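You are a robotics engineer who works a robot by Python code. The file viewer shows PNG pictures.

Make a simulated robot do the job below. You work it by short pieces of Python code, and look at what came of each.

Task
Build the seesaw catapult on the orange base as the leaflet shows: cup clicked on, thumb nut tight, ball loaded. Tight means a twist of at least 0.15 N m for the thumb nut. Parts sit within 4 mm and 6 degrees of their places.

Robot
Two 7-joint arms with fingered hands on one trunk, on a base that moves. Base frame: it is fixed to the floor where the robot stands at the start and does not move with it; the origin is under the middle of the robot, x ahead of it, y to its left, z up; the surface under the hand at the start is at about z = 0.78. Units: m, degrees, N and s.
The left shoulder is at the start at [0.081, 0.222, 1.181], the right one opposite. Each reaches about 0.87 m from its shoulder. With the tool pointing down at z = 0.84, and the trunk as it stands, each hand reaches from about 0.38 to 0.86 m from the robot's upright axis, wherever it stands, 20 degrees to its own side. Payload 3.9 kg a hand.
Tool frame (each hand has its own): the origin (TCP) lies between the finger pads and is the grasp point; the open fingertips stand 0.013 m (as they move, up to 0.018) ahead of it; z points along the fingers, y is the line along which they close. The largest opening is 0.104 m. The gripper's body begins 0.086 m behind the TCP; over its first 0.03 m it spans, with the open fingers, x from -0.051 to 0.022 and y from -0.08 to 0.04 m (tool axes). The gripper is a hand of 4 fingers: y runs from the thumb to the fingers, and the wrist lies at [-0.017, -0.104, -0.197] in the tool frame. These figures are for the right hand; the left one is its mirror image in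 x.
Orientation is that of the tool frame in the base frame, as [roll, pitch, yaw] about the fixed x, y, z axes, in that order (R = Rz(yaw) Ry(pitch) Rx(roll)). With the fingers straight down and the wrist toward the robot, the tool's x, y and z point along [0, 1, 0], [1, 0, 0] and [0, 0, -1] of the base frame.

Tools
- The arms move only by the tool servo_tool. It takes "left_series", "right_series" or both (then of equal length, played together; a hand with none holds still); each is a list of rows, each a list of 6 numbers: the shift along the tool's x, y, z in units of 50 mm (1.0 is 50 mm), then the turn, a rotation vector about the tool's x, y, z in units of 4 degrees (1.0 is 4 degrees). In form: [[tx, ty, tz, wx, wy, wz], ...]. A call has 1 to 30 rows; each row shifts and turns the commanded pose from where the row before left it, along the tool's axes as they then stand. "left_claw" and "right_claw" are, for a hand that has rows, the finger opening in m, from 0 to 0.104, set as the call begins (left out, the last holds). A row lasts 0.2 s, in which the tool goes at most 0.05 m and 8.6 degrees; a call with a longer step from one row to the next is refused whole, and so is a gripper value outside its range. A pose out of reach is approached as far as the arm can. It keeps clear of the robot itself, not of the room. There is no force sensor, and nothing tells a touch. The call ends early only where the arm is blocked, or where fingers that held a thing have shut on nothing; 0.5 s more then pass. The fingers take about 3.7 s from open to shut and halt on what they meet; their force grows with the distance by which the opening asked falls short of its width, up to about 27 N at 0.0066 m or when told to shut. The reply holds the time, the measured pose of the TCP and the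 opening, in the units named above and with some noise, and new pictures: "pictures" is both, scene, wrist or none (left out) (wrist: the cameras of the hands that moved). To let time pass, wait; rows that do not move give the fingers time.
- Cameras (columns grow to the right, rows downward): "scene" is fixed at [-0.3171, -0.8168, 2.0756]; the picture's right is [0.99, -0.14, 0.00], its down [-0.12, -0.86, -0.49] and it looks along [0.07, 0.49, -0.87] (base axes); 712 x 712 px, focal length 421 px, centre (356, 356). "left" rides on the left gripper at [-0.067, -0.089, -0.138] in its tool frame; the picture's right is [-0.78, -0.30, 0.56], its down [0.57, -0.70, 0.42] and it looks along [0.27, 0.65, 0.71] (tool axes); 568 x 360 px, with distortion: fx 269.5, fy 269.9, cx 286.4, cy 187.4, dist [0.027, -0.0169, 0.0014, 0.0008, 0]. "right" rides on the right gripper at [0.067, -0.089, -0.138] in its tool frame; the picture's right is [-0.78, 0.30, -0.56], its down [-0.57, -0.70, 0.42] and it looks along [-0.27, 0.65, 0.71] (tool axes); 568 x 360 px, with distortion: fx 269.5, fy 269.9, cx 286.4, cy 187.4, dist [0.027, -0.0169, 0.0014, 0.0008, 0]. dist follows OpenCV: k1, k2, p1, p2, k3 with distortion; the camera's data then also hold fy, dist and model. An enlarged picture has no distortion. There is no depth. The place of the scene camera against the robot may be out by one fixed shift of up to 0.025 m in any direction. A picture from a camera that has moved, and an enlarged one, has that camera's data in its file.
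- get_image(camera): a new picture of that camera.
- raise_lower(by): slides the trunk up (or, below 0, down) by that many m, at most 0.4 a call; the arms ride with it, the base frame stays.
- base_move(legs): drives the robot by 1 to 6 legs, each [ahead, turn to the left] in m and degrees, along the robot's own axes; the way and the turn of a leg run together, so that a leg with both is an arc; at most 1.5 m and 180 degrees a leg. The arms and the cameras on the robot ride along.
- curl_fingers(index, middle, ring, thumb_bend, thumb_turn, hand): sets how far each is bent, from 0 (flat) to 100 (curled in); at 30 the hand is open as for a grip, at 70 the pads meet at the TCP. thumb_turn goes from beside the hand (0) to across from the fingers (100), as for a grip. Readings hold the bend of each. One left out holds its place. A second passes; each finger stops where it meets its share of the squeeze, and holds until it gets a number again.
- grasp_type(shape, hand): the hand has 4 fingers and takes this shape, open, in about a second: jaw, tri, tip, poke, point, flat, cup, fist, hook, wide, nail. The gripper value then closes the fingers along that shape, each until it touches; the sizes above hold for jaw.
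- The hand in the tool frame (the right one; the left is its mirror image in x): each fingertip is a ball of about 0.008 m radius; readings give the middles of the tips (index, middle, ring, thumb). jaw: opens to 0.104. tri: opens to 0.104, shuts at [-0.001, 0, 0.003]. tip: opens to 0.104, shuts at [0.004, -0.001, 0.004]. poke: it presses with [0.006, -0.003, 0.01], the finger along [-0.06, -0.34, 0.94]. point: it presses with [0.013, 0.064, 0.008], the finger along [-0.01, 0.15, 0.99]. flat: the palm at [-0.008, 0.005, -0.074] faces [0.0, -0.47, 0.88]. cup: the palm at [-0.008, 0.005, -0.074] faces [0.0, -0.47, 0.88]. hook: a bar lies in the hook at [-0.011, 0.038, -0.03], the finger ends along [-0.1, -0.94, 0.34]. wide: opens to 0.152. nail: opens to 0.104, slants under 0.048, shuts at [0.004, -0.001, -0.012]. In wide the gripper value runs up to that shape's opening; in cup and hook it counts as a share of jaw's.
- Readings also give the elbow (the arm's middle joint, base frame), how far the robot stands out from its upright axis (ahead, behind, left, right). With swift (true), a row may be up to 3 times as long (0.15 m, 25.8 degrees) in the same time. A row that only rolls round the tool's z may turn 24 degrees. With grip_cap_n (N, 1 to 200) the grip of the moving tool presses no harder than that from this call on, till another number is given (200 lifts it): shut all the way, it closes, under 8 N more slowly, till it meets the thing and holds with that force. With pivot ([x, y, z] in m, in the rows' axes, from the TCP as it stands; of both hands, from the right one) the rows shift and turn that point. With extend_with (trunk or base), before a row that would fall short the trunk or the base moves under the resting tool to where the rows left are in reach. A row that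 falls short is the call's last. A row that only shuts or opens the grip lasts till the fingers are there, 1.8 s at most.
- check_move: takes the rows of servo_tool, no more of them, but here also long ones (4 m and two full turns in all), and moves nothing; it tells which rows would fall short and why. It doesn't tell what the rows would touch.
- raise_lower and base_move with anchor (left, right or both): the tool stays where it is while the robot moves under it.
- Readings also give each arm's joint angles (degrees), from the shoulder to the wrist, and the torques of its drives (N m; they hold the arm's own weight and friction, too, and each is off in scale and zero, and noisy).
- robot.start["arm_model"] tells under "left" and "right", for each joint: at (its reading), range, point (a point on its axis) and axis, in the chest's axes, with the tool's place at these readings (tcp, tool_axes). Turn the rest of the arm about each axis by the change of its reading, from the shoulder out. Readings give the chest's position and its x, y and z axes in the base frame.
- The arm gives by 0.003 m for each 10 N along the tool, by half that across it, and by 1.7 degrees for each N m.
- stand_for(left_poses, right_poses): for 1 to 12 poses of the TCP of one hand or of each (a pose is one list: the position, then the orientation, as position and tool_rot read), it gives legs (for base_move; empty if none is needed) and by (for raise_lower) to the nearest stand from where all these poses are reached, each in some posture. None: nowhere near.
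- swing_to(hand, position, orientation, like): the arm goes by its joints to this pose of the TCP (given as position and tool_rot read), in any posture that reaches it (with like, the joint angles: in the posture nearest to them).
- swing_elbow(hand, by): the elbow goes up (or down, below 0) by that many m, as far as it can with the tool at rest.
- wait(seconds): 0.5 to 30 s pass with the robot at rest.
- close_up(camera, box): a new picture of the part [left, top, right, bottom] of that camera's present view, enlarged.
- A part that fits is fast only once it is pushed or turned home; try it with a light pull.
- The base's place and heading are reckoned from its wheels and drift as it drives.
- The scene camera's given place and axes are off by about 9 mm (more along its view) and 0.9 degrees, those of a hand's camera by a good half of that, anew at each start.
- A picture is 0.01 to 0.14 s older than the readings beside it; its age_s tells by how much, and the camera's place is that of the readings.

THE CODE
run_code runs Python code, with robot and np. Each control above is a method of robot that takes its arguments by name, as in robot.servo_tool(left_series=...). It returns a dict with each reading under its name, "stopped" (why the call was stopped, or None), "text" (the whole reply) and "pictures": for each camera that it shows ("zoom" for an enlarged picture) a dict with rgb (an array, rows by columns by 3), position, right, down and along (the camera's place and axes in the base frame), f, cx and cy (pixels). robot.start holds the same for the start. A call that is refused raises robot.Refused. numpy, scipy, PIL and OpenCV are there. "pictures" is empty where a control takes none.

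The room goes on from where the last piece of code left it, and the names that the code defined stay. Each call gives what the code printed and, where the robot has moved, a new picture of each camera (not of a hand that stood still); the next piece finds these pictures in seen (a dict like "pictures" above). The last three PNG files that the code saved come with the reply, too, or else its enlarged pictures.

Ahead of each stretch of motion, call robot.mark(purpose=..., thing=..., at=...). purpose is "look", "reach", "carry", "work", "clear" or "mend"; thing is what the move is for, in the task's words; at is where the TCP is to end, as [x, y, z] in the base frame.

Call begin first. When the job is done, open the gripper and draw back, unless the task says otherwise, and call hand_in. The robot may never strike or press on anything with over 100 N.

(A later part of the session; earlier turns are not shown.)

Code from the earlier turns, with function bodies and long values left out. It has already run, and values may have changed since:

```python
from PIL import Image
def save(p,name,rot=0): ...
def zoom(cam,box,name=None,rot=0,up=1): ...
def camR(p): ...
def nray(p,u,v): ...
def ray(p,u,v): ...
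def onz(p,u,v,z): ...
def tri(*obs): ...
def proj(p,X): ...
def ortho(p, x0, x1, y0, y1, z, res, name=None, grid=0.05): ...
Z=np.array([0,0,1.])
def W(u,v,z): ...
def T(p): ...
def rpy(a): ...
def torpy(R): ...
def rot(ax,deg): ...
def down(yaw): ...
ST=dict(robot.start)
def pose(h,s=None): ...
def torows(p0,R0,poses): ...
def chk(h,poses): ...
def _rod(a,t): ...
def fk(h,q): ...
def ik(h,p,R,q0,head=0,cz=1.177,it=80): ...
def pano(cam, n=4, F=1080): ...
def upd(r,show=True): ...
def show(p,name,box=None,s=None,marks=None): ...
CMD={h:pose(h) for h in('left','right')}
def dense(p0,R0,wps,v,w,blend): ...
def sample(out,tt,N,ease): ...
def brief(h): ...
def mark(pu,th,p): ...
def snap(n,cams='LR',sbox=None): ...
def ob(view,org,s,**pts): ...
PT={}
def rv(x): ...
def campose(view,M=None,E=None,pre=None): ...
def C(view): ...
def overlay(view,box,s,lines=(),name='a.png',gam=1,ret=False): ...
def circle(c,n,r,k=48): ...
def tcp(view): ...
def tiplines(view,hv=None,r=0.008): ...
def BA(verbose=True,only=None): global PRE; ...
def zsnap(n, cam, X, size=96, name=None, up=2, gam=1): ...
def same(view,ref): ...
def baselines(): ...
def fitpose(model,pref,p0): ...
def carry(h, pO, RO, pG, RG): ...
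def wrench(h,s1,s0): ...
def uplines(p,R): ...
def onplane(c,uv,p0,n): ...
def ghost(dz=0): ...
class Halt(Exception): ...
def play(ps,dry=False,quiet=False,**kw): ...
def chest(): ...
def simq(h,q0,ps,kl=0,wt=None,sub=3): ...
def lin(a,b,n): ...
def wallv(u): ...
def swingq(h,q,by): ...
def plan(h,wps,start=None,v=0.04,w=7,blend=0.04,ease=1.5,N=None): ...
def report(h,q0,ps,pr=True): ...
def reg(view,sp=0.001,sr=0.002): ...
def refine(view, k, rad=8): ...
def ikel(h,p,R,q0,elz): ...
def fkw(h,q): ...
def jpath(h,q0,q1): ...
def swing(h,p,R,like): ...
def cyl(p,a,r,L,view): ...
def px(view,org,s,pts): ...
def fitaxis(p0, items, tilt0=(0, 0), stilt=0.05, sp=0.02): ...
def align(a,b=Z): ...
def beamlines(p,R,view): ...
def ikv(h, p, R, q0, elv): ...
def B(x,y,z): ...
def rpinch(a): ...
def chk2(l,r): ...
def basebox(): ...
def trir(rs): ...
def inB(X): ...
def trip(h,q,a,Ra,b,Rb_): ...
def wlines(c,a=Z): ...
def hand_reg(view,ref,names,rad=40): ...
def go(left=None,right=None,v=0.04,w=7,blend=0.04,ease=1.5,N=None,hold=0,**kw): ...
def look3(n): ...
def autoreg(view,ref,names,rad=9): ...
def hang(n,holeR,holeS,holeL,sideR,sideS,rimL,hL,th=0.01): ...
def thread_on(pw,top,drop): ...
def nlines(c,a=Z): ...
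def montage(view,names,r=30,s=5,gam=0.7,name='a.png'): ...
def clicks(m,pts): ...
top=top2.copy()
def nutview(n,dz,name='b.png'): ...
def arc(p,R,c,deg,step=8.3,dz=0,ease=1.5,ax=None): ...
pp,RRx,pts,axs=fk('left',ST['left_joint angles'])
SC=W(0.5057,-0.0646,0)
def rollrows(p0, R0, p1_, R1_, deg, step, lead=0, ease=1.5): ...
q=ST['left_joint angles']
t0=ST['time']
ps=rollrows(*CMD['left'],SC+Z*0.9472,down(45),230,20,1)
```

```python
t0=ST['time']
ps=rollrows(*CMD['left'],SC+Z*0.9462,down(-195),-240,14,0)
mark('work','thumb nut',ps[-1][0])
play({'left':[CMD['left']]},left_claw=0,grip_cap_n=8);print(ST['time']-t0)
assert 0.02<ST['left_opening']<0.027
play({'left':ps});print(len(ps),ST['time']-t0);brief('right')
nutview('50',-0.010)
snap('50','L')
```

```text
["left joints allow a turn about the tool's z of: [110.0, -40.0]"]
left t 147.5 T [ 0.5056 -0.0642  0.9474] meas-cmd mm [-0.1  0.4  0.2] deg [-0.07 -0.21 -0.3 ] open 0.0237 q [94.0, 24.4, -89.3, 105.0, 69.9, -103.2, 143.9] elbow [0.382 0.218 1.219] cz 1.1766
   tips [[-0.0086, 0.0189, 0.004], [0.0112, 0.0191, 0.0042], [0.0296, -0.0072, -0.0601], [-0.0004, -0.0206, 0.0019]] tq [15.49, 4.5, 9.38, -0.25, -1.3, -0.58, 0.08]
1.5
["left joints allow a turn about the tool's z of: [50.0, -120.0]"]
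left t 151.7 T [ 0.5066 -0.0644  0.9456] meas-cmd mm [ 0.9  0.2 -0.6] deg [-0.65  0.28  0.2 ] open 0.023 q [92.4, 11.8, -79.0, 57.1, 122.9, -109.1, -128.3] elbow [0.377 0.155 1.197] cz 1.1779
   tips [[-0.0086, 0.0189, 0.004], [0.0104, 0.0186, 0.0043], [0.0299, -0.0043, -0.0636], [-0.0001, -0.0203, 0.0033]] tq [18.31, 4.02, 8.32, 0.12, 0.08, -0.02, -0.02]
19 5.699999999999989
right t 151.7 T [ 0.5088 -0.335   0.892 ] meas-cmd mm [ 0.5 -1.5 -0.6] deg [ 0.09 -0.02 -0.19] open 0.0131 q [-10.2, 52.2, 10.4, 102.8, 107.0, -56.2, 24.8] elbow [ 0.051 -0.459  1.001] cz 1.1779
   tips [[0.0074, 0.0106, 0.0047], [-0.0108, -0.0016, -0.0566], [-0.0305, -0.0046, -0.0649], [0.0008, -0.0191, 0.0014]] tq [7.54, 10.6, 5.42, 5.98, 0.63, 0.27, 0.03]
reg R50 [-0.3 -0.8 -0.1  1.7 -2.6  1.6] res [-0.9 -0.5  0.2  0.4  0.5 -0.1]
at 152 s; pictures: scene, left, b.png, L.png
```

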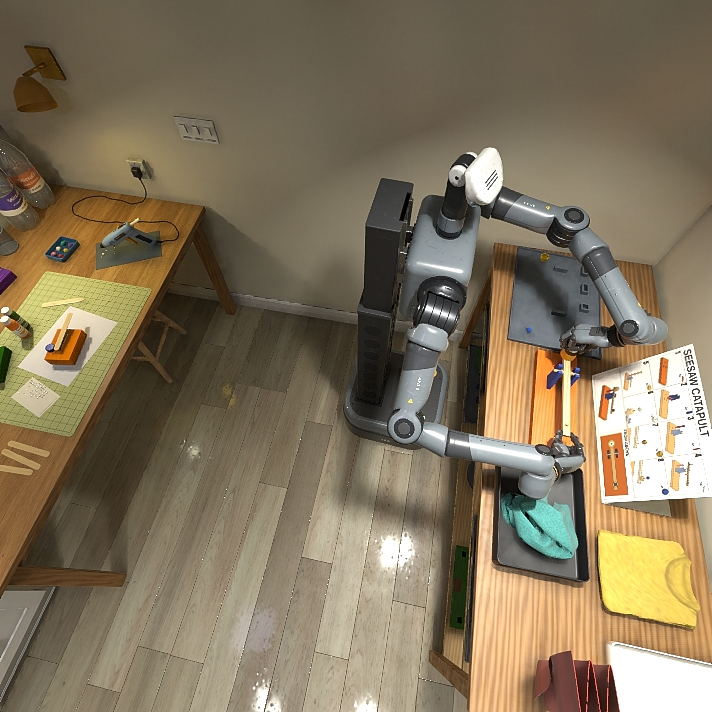

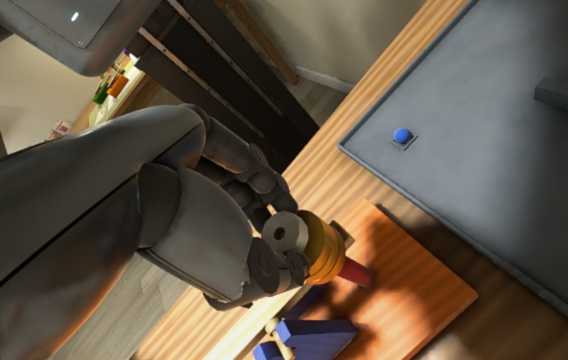

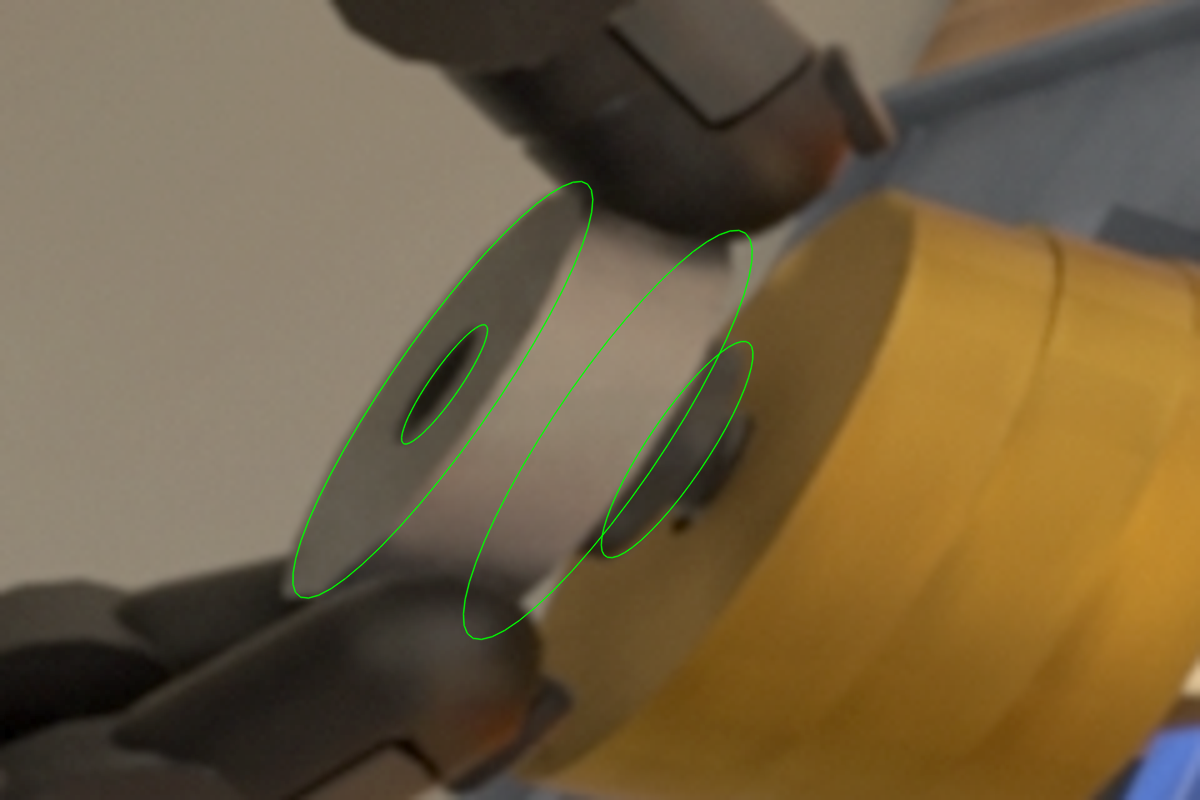

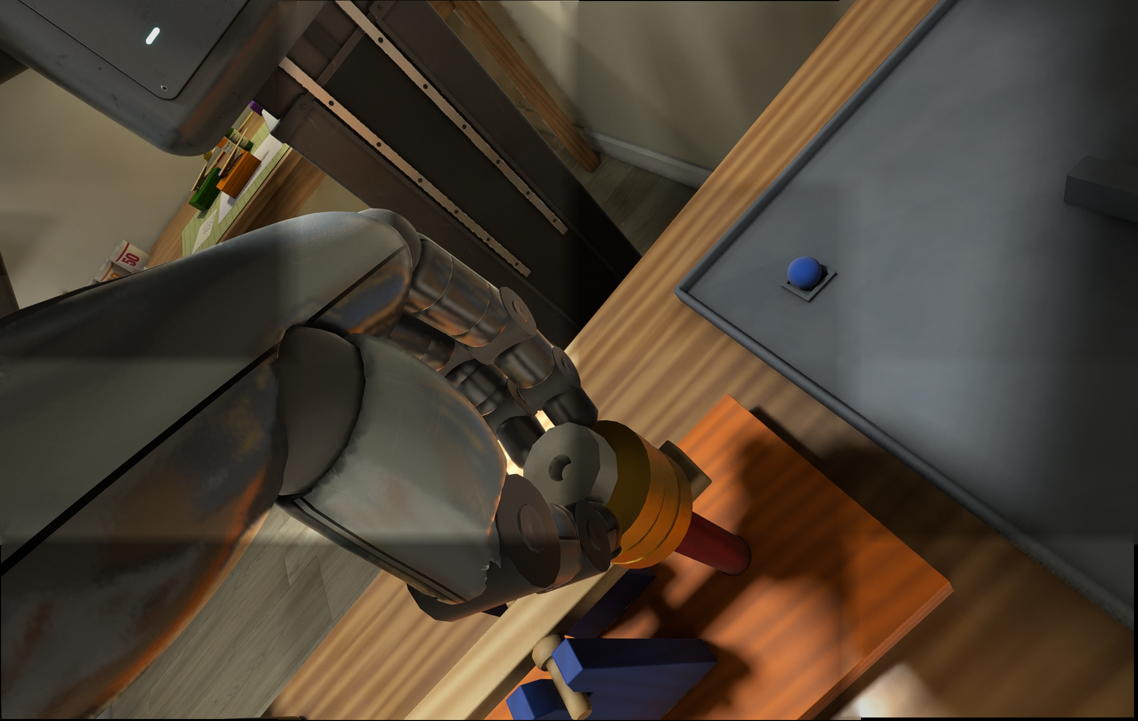

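```python
def back(z,y1=45,y0=-195):
    ps=rollrows(*CMD['left'],SC+Z*z,down(y1),y1-y0,20,1,2.5)
    mark('work','thumb nut',ps[-1][0]);play({'left':ps},left_claw=0.037)
def drive(z,deg=240,y1=45,cap=8,step=13):
    ps=rollrows(*CMD['left'],SC+Z*z,down(y1-deg),-deg,step,0,2.5)
    mark('work','thumb nut',ps[-1][0])
    play({'left':[CMD['left']]},left_claw=0,grip_cap_n=cap,quiet=True)
    assert 0.019<ST['left_opening']<0.027
    play({'left':ps});brief('right')
back(0.9464);brief('right')
nutview('51',-0.010,'a.png')
drive(0.9455)
nutview('52',-0.011)
snap('52','L')
```

```text
["left joints allow a turn about the tool's z of: [110.0, -40.0]"]
left t 156.6 T [ 0.5055 -0.0635  0.9462] meas-cmd mm [-0.2  1.1 -0.2] deg [-0.07 -0.21  0.1 ] open 0.0374 q [92.2, 24.2, -88.1, 104.9, 68.3, -104.6, 143.8] elbow [0.383 0.217 1.212] cz 1.1781
   tips [[-0.009, 0.0265, 0.0035], [0.0111, 0.0261, 0.0034], [0.03, -0.0076, -0.0537], [0.0003, -0.0281, 0.0036]] tq [14.56, 4.18, 9.46, -0.22, -1.21, -0.65, 0.1]
right t 156.6 T [ 0.5094 -0.3339  0.8924] meas-cmd mm [ 1.1 -0.4 -0.2] deg [ 0.09 -0.02 -0.19] open 0.0134 q [-10.3, 52.2, 10.3, 102.9, 106.9, -56.1, 24.9] elbow [ 0.054 -0.456  1.003] cz 1.1781
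   tips [[0.0074, 0.0106, 0.0047], [-0.0108, -0.0016, -0.0566], [-0.0305, -0.0046, -0.0649], [0.0008, -0.0191, 0.0014]] tq [7.08, 10.62, 6.24, 5.15, 0.38, 0.26, 0.01]
reg R51 [-0.2 -0.  -0.   0.7 -0.7  0.8] res [ 0.2  0.4 -0.1 -0.4 -0.   0.2  0.  -0.2]
["left joints allow a turn about the tool's z of: [50.0, -120.0]"]
left t 162.9 T [ 0.5055 -0.0645  0.945 ] meas-cmd mm [-0.2  0.1 -0.5] deg [-0.14  0.24  0.4 ] open 0.0213 q [92.3, 11.9, -78.9, 57.5, 122.8, -109.1, -127.8] elbow [0.375 0.156 1.196] cz 1.1783
   tips [[-0.0078, 0.0182, 0.0041], [0.0109, 0.0178, 0.0039], [0.0301, -0.0043, -0.0652], [0.0002, -0.0212, 0.0023]] tq [17.78, 3.63, 7.96, 0.7, 0.1, 0.03, -0.17]
right t 162.9 T [ 0.5095 -0.3344  0.8925] meas-cmd mm [ 1.2 -0.9 -0.1] deg [ 0.09 -0.02 -0.19] open 0.0135 q [-10.2, 52.2, 10.3, 102.7, 107.0, -56.2, 24.8] elbow [ 0.05  -0.456  1.008] cz 1.1783
   tips [[0.0074, 0.0106, 0.0047], [-0.0108, -0.0016, -0.0566], [-0.0305, -0.0046, -0.0649], [-0.0003, -0.0188, 0.0029]] tq [7.72, 10.37, 5.7, 5.61, 0.71, 0.11, -0.05]
reg R52 [-0.2 -0.4  0.1  1.3 -1.7  1. ] res [-0.4 -0.3  0.   0.3  0.3 -0.1]
at 163 s; pictures: scene, a.png, b.png, L.png
```

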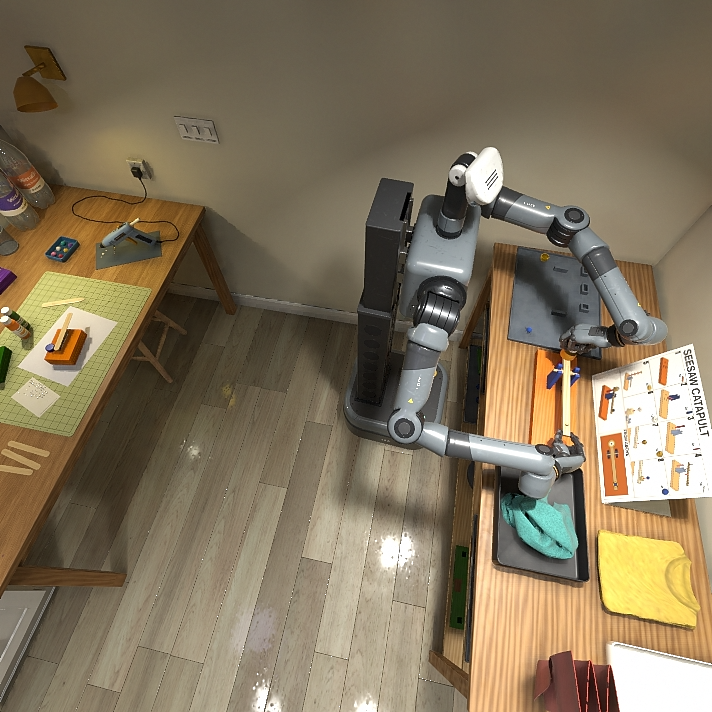

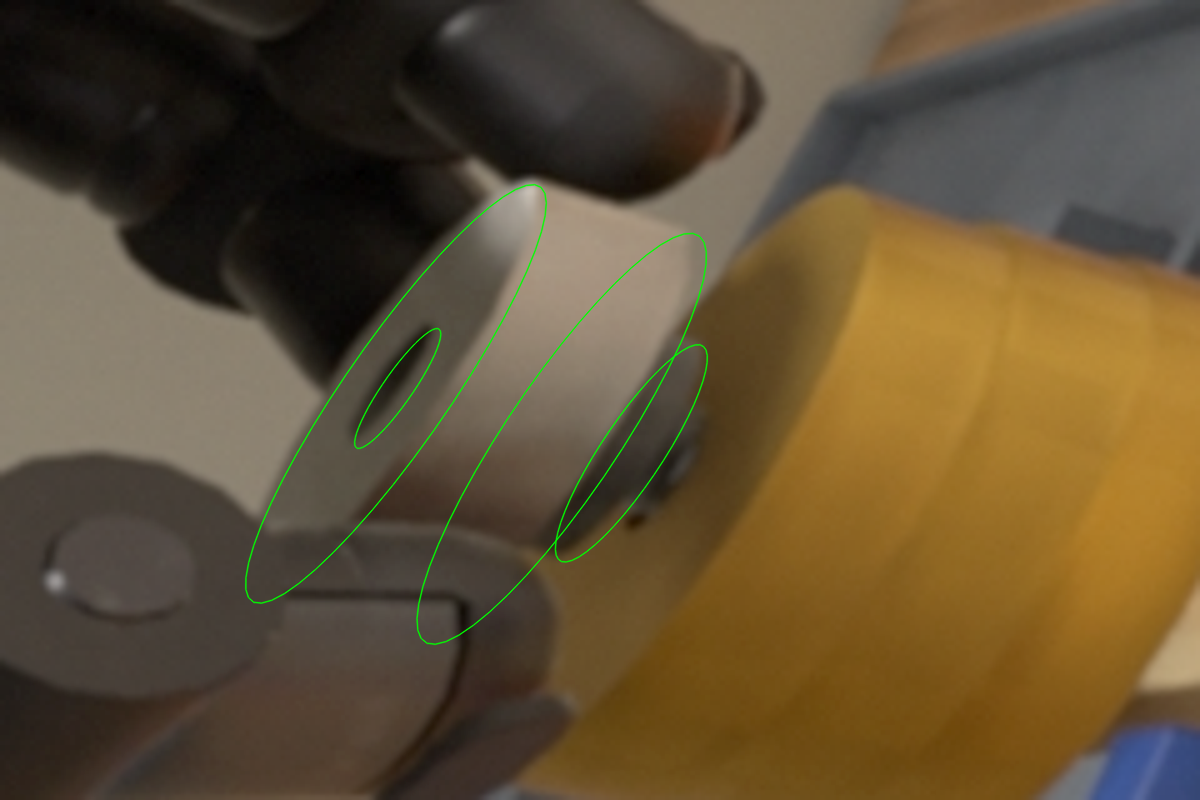

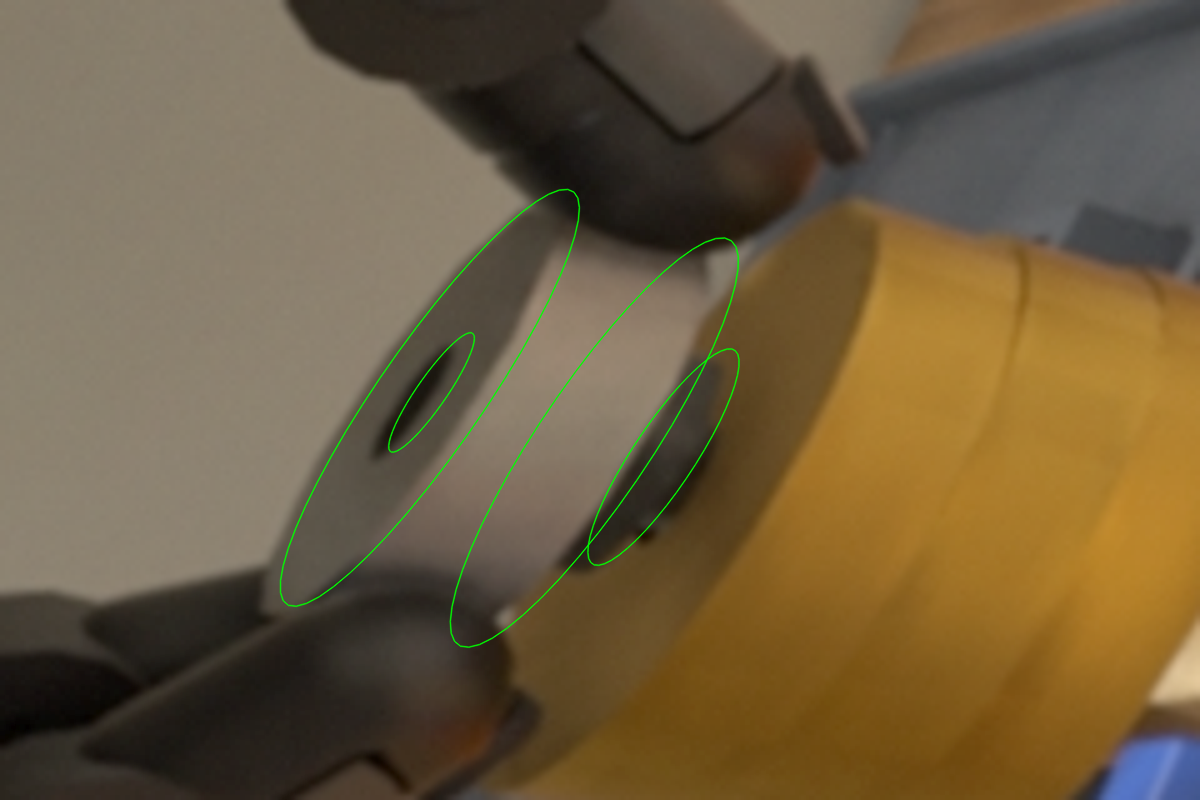

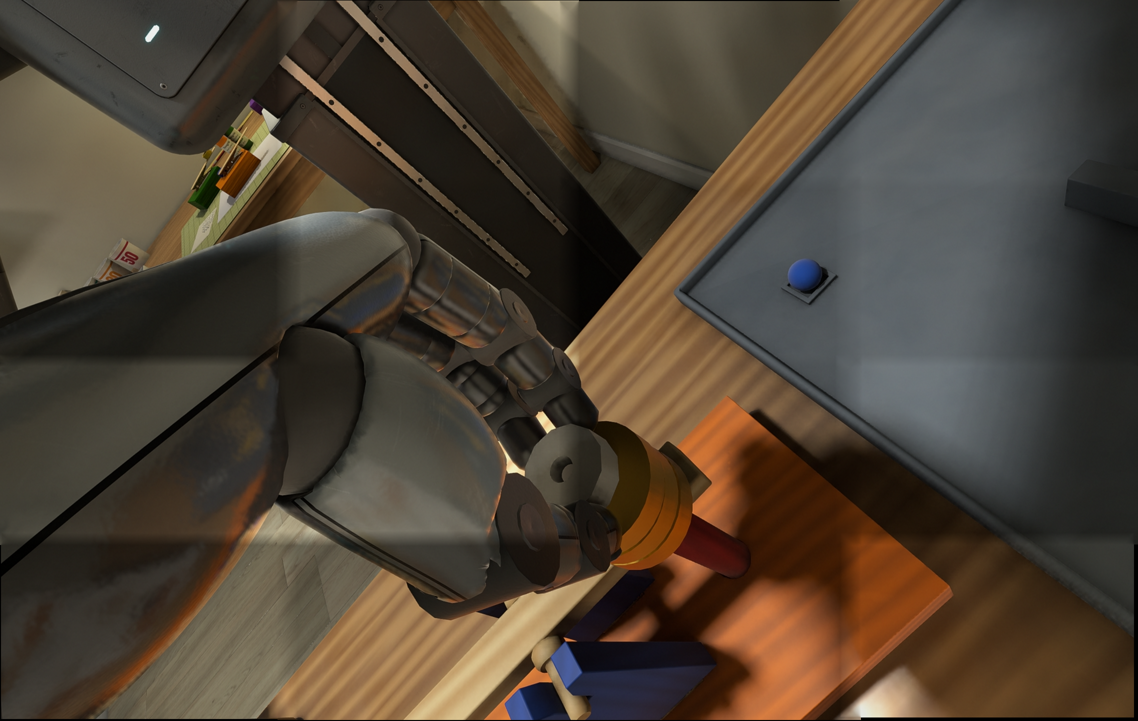

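```python
zsnap('R52z','right',top-Z*0.008,96,'a.png',2.4,0.6)
zsnap('L52z','left',top+Z*0.004,96,'c.png',2.4,0.6)
ims=[overlay(v,[505,410,645,530],4,[],None,0.55,True) for v in('L46','L48','L50','L52')]
Image.fromarray(np.vstack([np.hstack(ims[:2]),np.hstack(ims[2:])])).save('b.png')
```

```text
at 163 s; pictures: a.png, c.png, b.png
```

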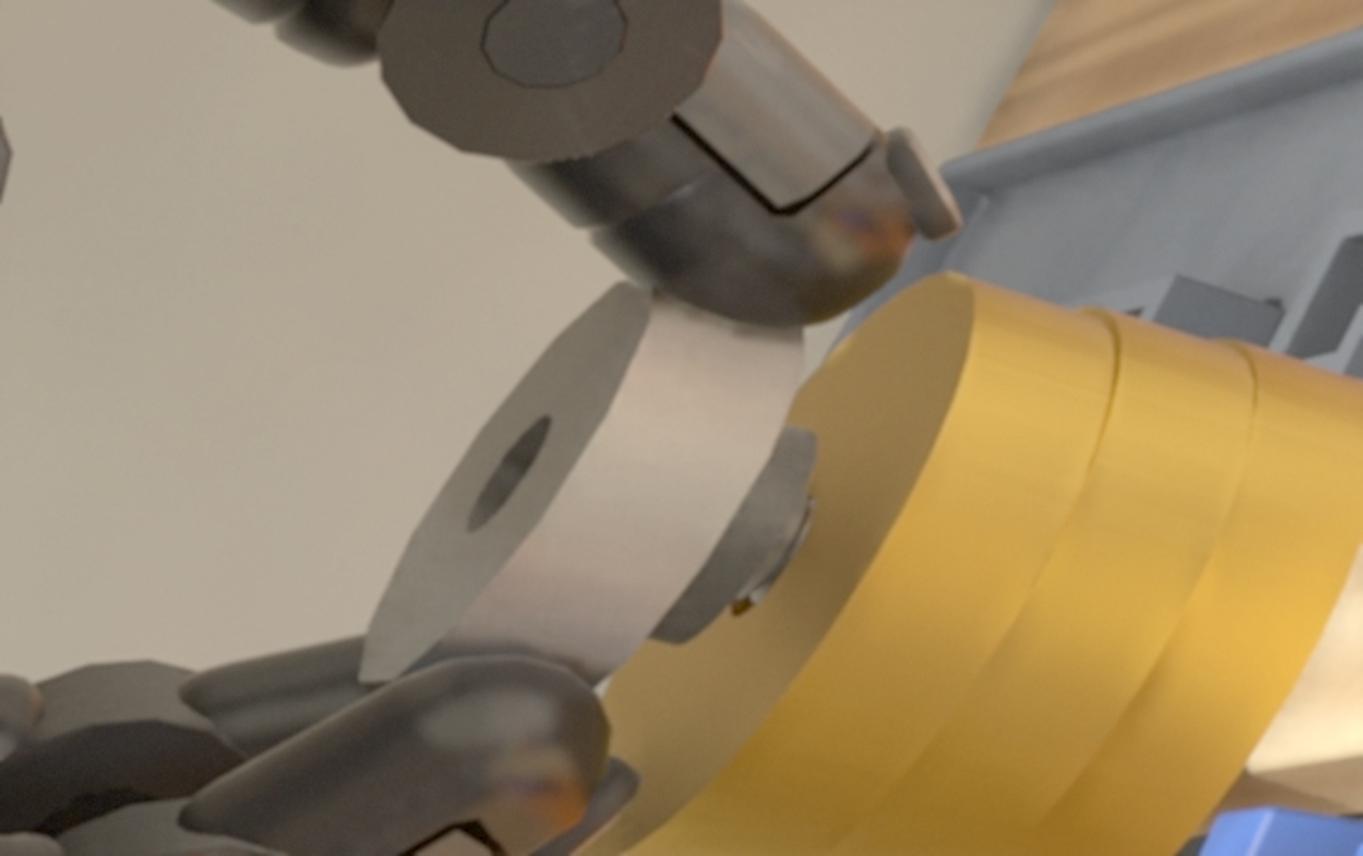

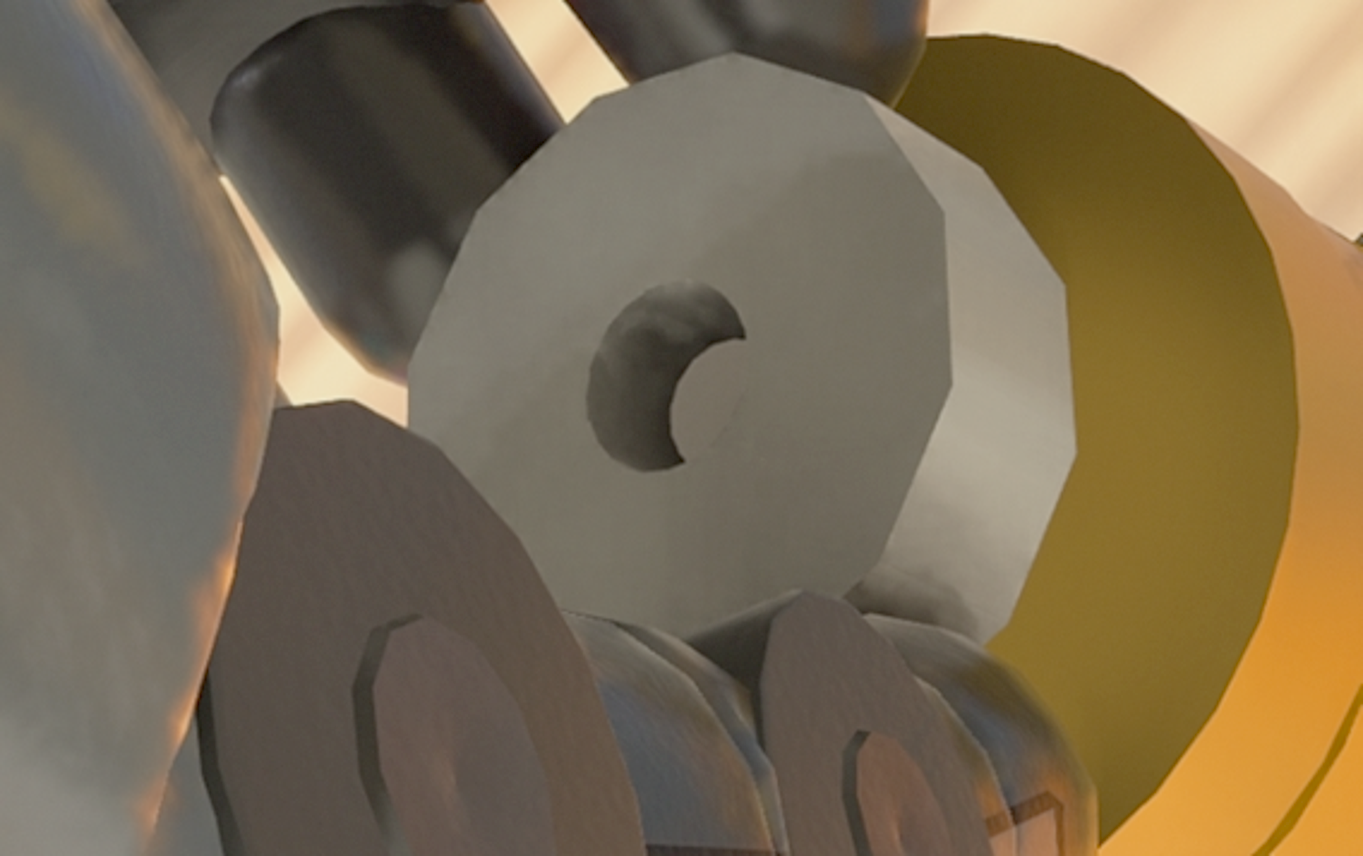

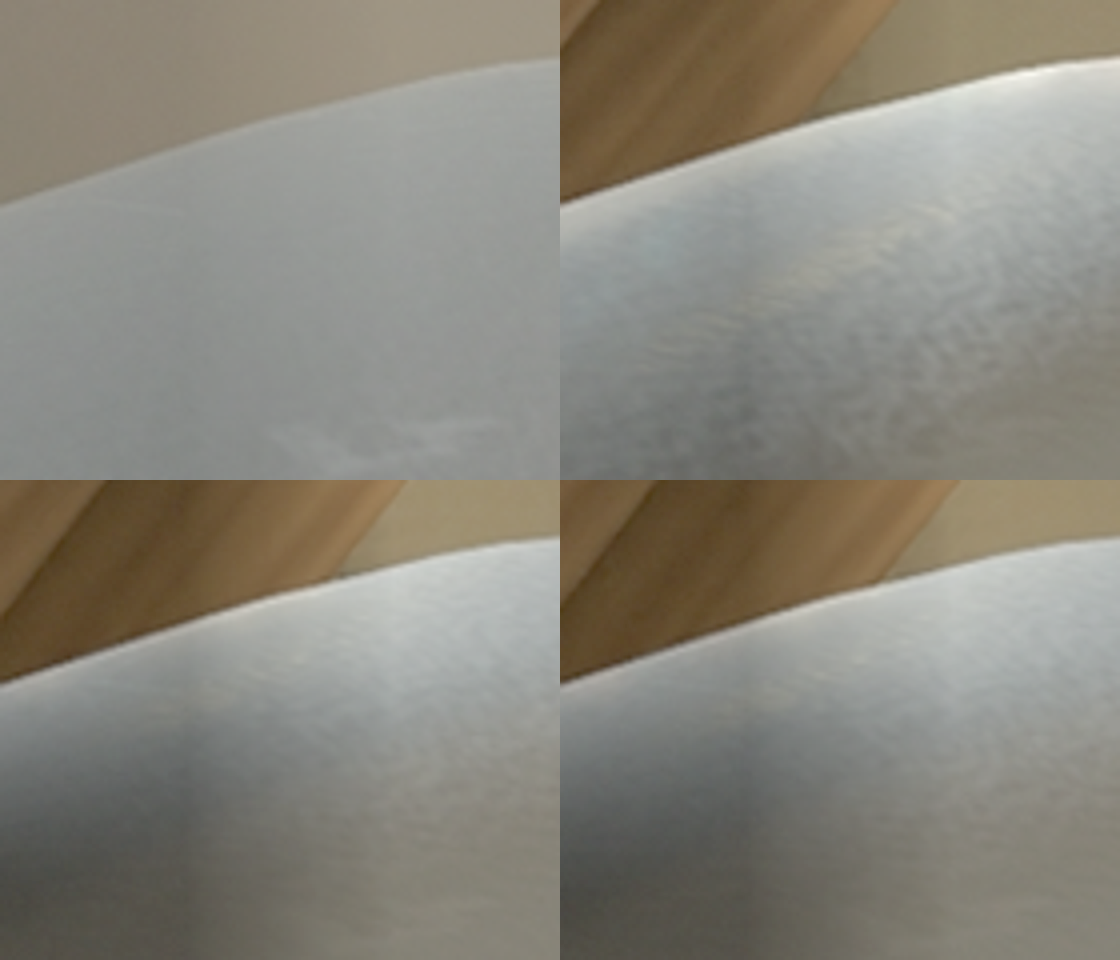

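```python
ims=[overlay(v,[1020,820,1280,1060],2,[],None,0.55,True) for v in('L48','L49','L50','L52')]
Image.fromarray(np.vstack([np.hstack(ims[:2]),np.hstack(ims[2:])])).save('b.png')
ims=[]
for v in('R46','R48','R49','R50','R51','R52'):
    u,w=proj(C(v),top-Z*0.010)[0];ims.append(overlay(v,[u-55,w-40,u+35,w+40],5,[],None,0.55,True))
Image.fromarray(np.vstack([np.hstack(ims[:3]),np.hstack(ims[3:])])).save('a.png')
```

```text
at 163 s; pictures: b.png, a.png
```

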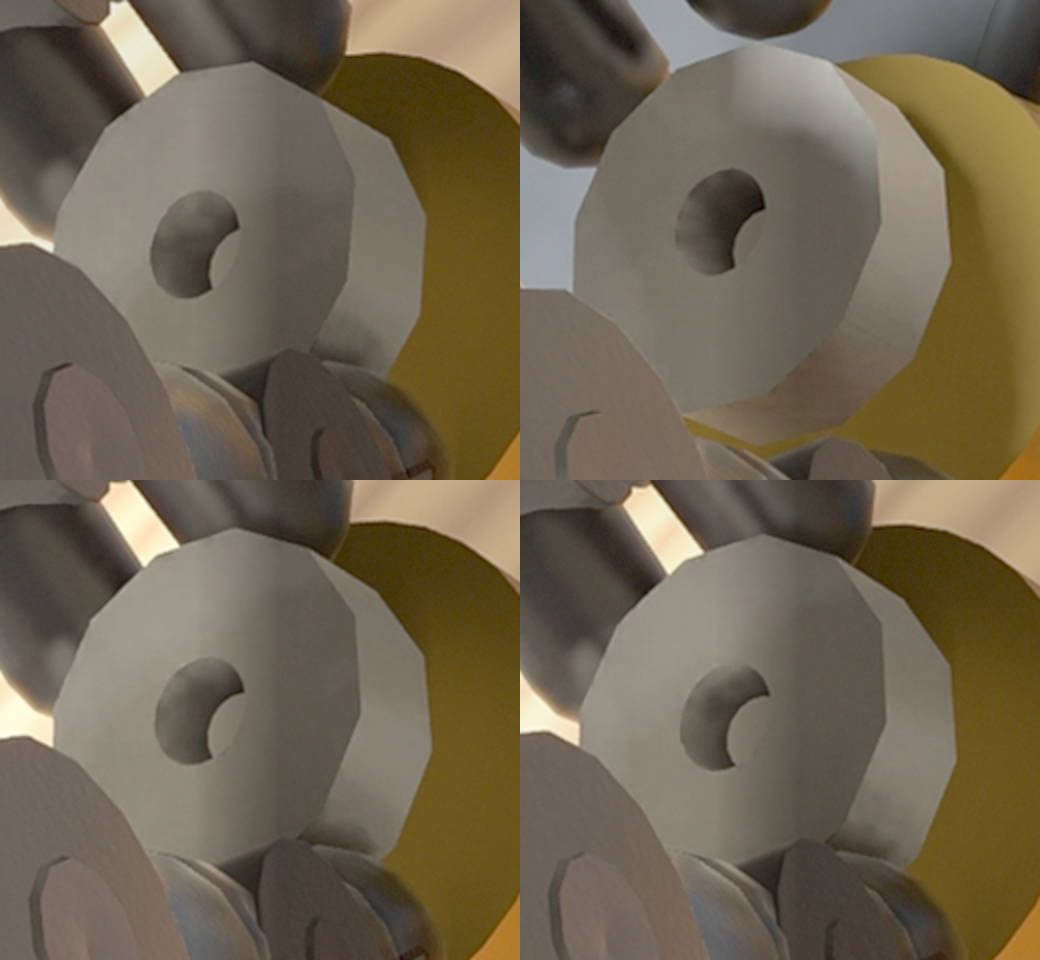

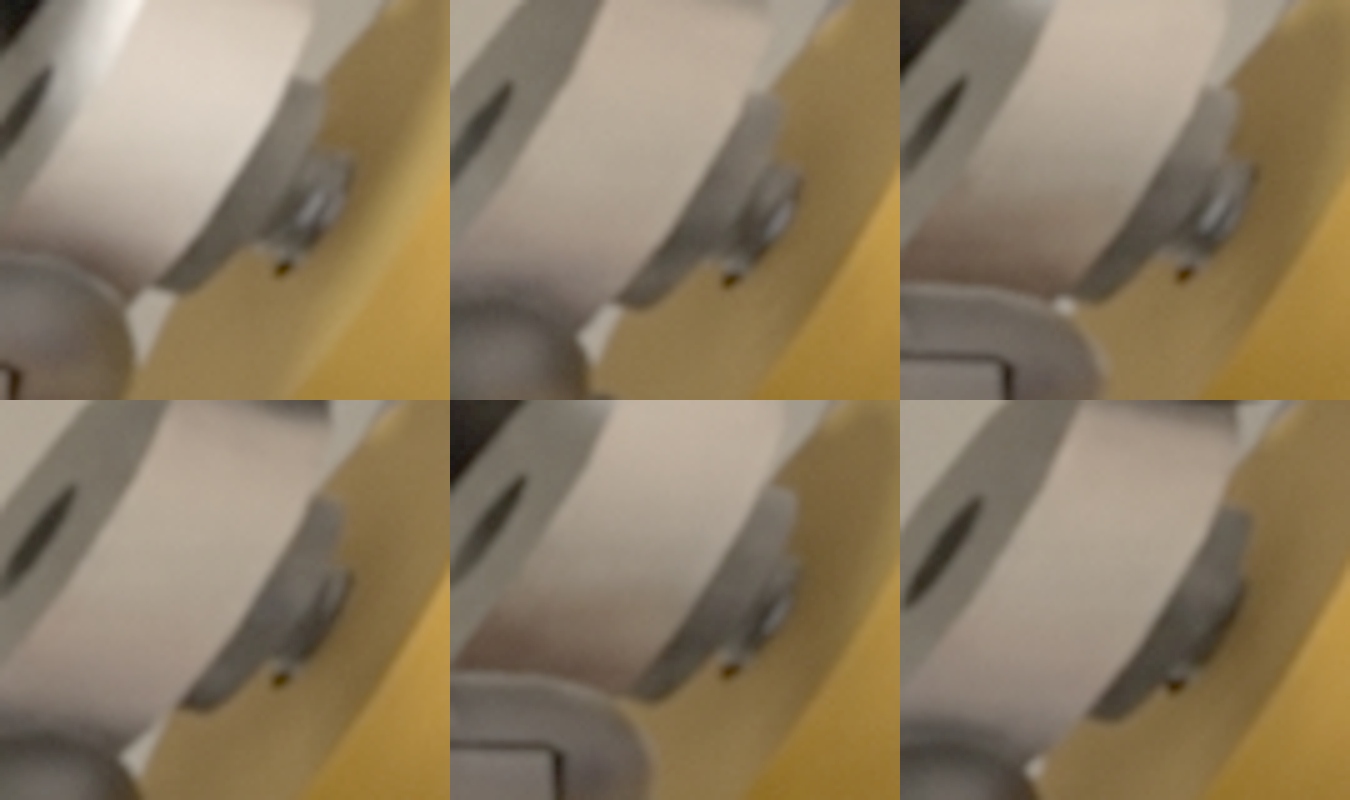

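```python
def nutpics(n):
    zsnap('R'+n+'z','right',top-Z*0.008,96);zsnap('L'+n+'z','left',top+Z*0.004,96)
def pair(ns,name='a.png'):
    Image.fromarray(np.vstack([np.hstack([overlay(c+n+'z',[0,0,568,356],1.2,[],None,0.6,True) for c in 'RL']) for n in ns])).save(name)
back(0.9456)
nutpics('53')
drive(0.9448)
nutpics('54');pair(['52','53','54'])
```

```text
["left joints allow a turn about the tool's z of: [110.0, -40.0]"]
left t 167.8 T [ 0.5064 -0.065   0.9457] meas-cmd mm [ 0.7 -0.4  0.1] deg [-0.14 -0.14  0.4 ] open 0.0354 q [93.0, 24.1, -88.7, 104.6, 69.3, -104.0, 144.1] elbow [0.382 0.216 1.215] cz 1.177
   tips [[-0.0089, 0.027, 0.0036], [0.0112, 0.0258, 0.0045], [0.0304, -0.0072, -0.0542], [-0.0004, -0.0268, 0.0031]] tq [14.0, 4.98, 9.19, 0.04, -1.16, -0.51, 0.12]
["left joints allow a turn about the tool's z of: [50.0, -120.0]"]
left t 173.8 T [ 0.506  -0.0662  0.9441] meas-cmd mm [ 0.3 -1.6 -0.7] deg [-0.43  0.32  0.3 ] open 0.0227 q [92.7, 11.8, -79.6, 57.0, 123.4, -108.8, -128.4] elbow [0.376 0.158 1.202] cz 1.1769
   tips [[-0.0078, 0.018, 0.0035], [0.0108, 0.0179, 0.0045], [0.0307, -0.0047, -0.0649], [0.0, -0.0214, 0.0038]] tq [18.06, 3.9, 8.03, 0.24, 0.24, 0.13, -0.04]
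right t 173.8 T [ 0.5089 -0.3341  0.8919] meas-cmd mm [ 0.7 -0.6 -0.7] deg [ 0.14  0.05 -0.11] open 0.0137 q [-10.2, 52.3, 10.4, 102.9, 107.0, -56.2, 25.0] elbow [ 0.05  -0.456  1.008] cz 1.1769
   tips [[0.0074, 0.0106, 0.0047], [-0.0108, -0.0016, -0.0566], [-0.0305, -0.0046, -0.0649], [0.0005, -0.019, 0.0021]] tq [6.89, 10.68, 5.71, 5.85, 0.68, 0.16, 0.02]
at 174 s; pictures: scene, a.png
```

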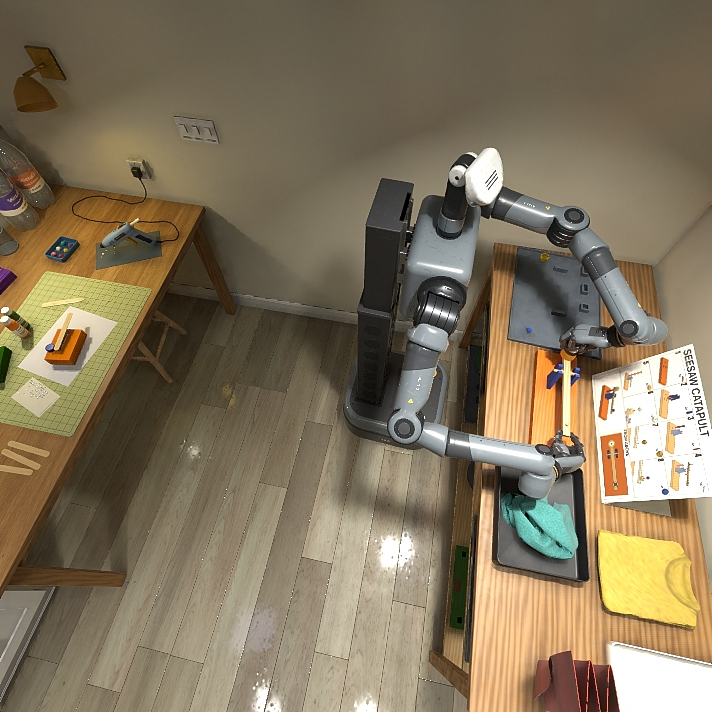

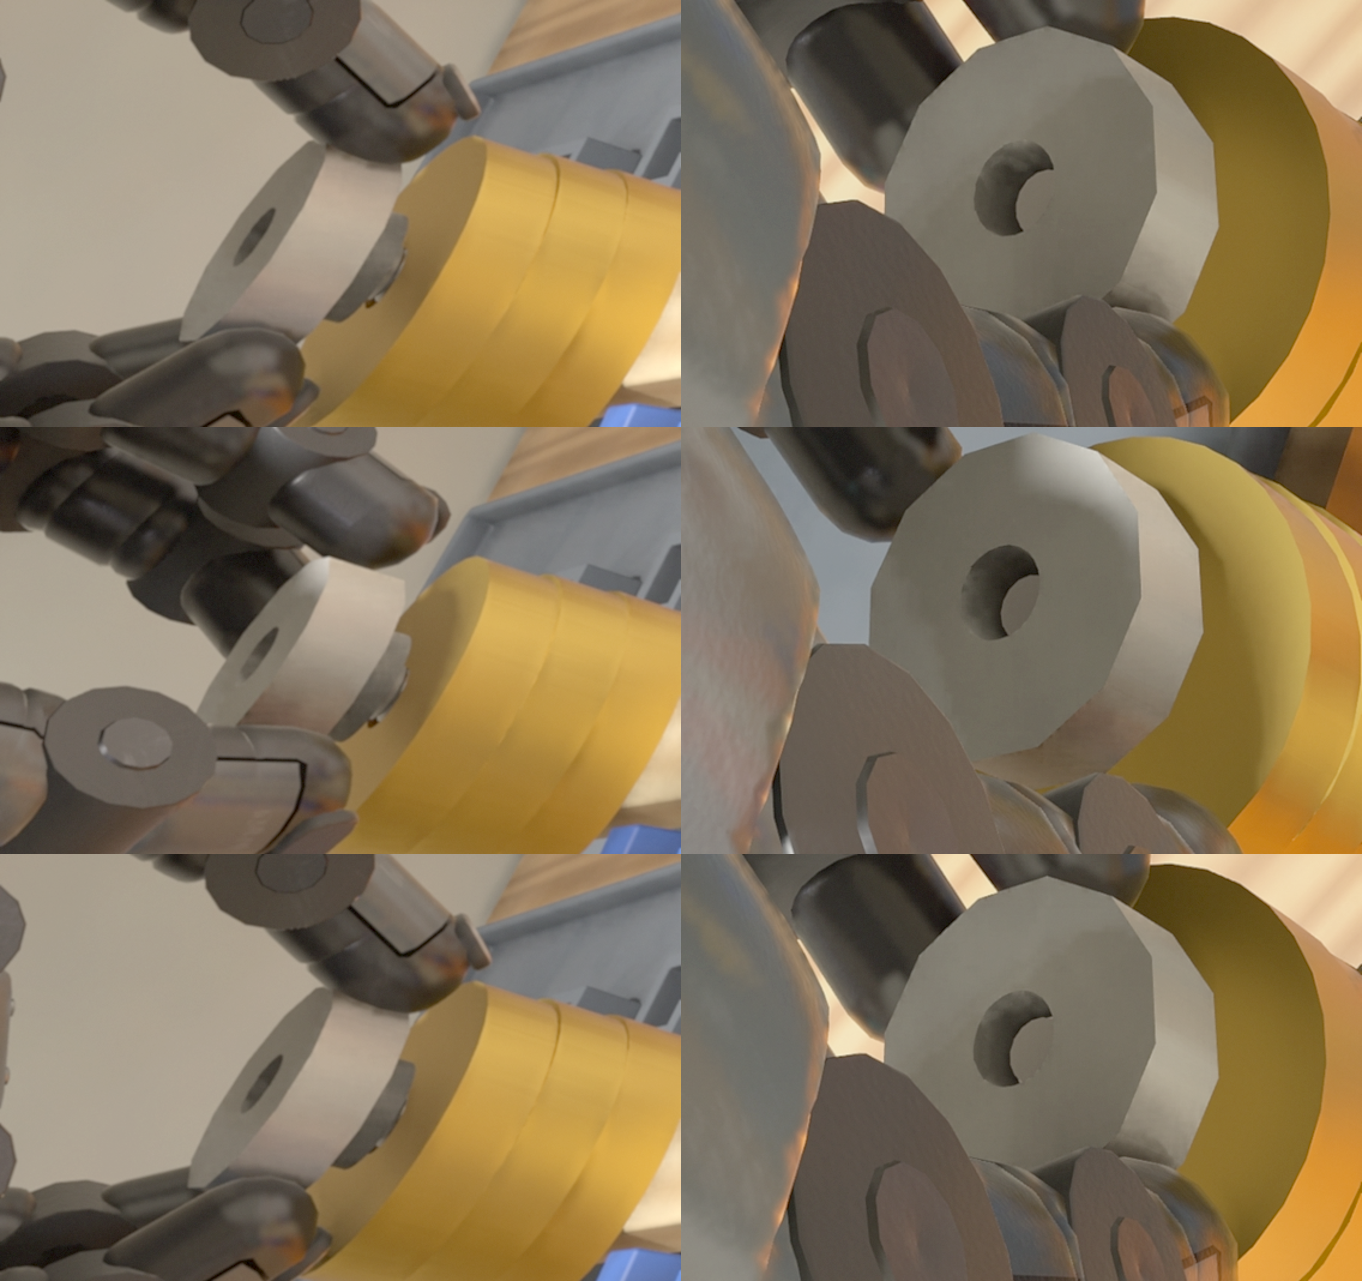

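```python
back(0.9454)
nutpics('55')
drive(0.9447)
nutpics('56');pair(['54','55','56'])
```

```text
["left joints allow a turn about the tool's z of: [110.0, -30.0]"]
left t 178.7 T [ 0.5048 -0.0635  0.9451] meas-cmd mm [-0.9  1.1 -0.3] deg [0.14 0.28 0.3 ] open 0.0376 q [92.5, 24.2, -88.0, 104.6, 69.0, -104.7, 143.4] elbow [0.381 0.216 1.212] cz 1.1755
   tips [[-0.0088, 0.0264, 0.0043], [0.0111, 0.0258, 0.0036], [0.03, -0.0074, -0.0537], [-0.0001, -0.0272, 0.0034]] tq [14.4, 4.22, 9.36, -0.19, -1.1, -0.52, 0.05]
["left joints allow a turn about the tool's z of: [50.0, -120.0]"]
left t 185.1 T [ 0.5067 -0.0645  0.9434] meas-cmd mm [ 1.   0.1 -1.3] deg [-0.02  0.32  0.4 ] open 0.0226 q [90.9, 11.3, -76.6, 57.0, 120.3, -110.4, -127.1] elbow [0.377 0.157 1.19 ] cz 1.1788
   tips [[-0.0083, 0.0184, 0.0046], [0.0108, 0.018, 0.0032], [0.0301, -0.0058, -0.0655], [0.0003, -0.0208, 0.0022]] tq [17.35, 3.8, 8.03, 0.55, -0.04, -0.22, 0.03]
right t 185.1 T [ 0.5075 -0.3347  0.8927] meas-cmd mm [-0.7 -1.2  0.1] deg [ 0.2  -0.04 -0.2 ] open 0.0135 q [-10.2, 52.0, 10.5, 102.9, 106.7, -56.4, 25.0] elbow [ 0.052 -0.456  1.003] cz 1.1788
   tips [[0.0074, 0.0106, 0.0047], [-0.0108, -0.0016, -0.0566], [-0.0305, -0.0046, -0.0649], [0.0001, -0.02, 0.0017]] tq [6.99, 10.77, 5.55, 5.7, 0.5, 0.2, -0.04]
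at 185 s; pictures: scene, a.png
```

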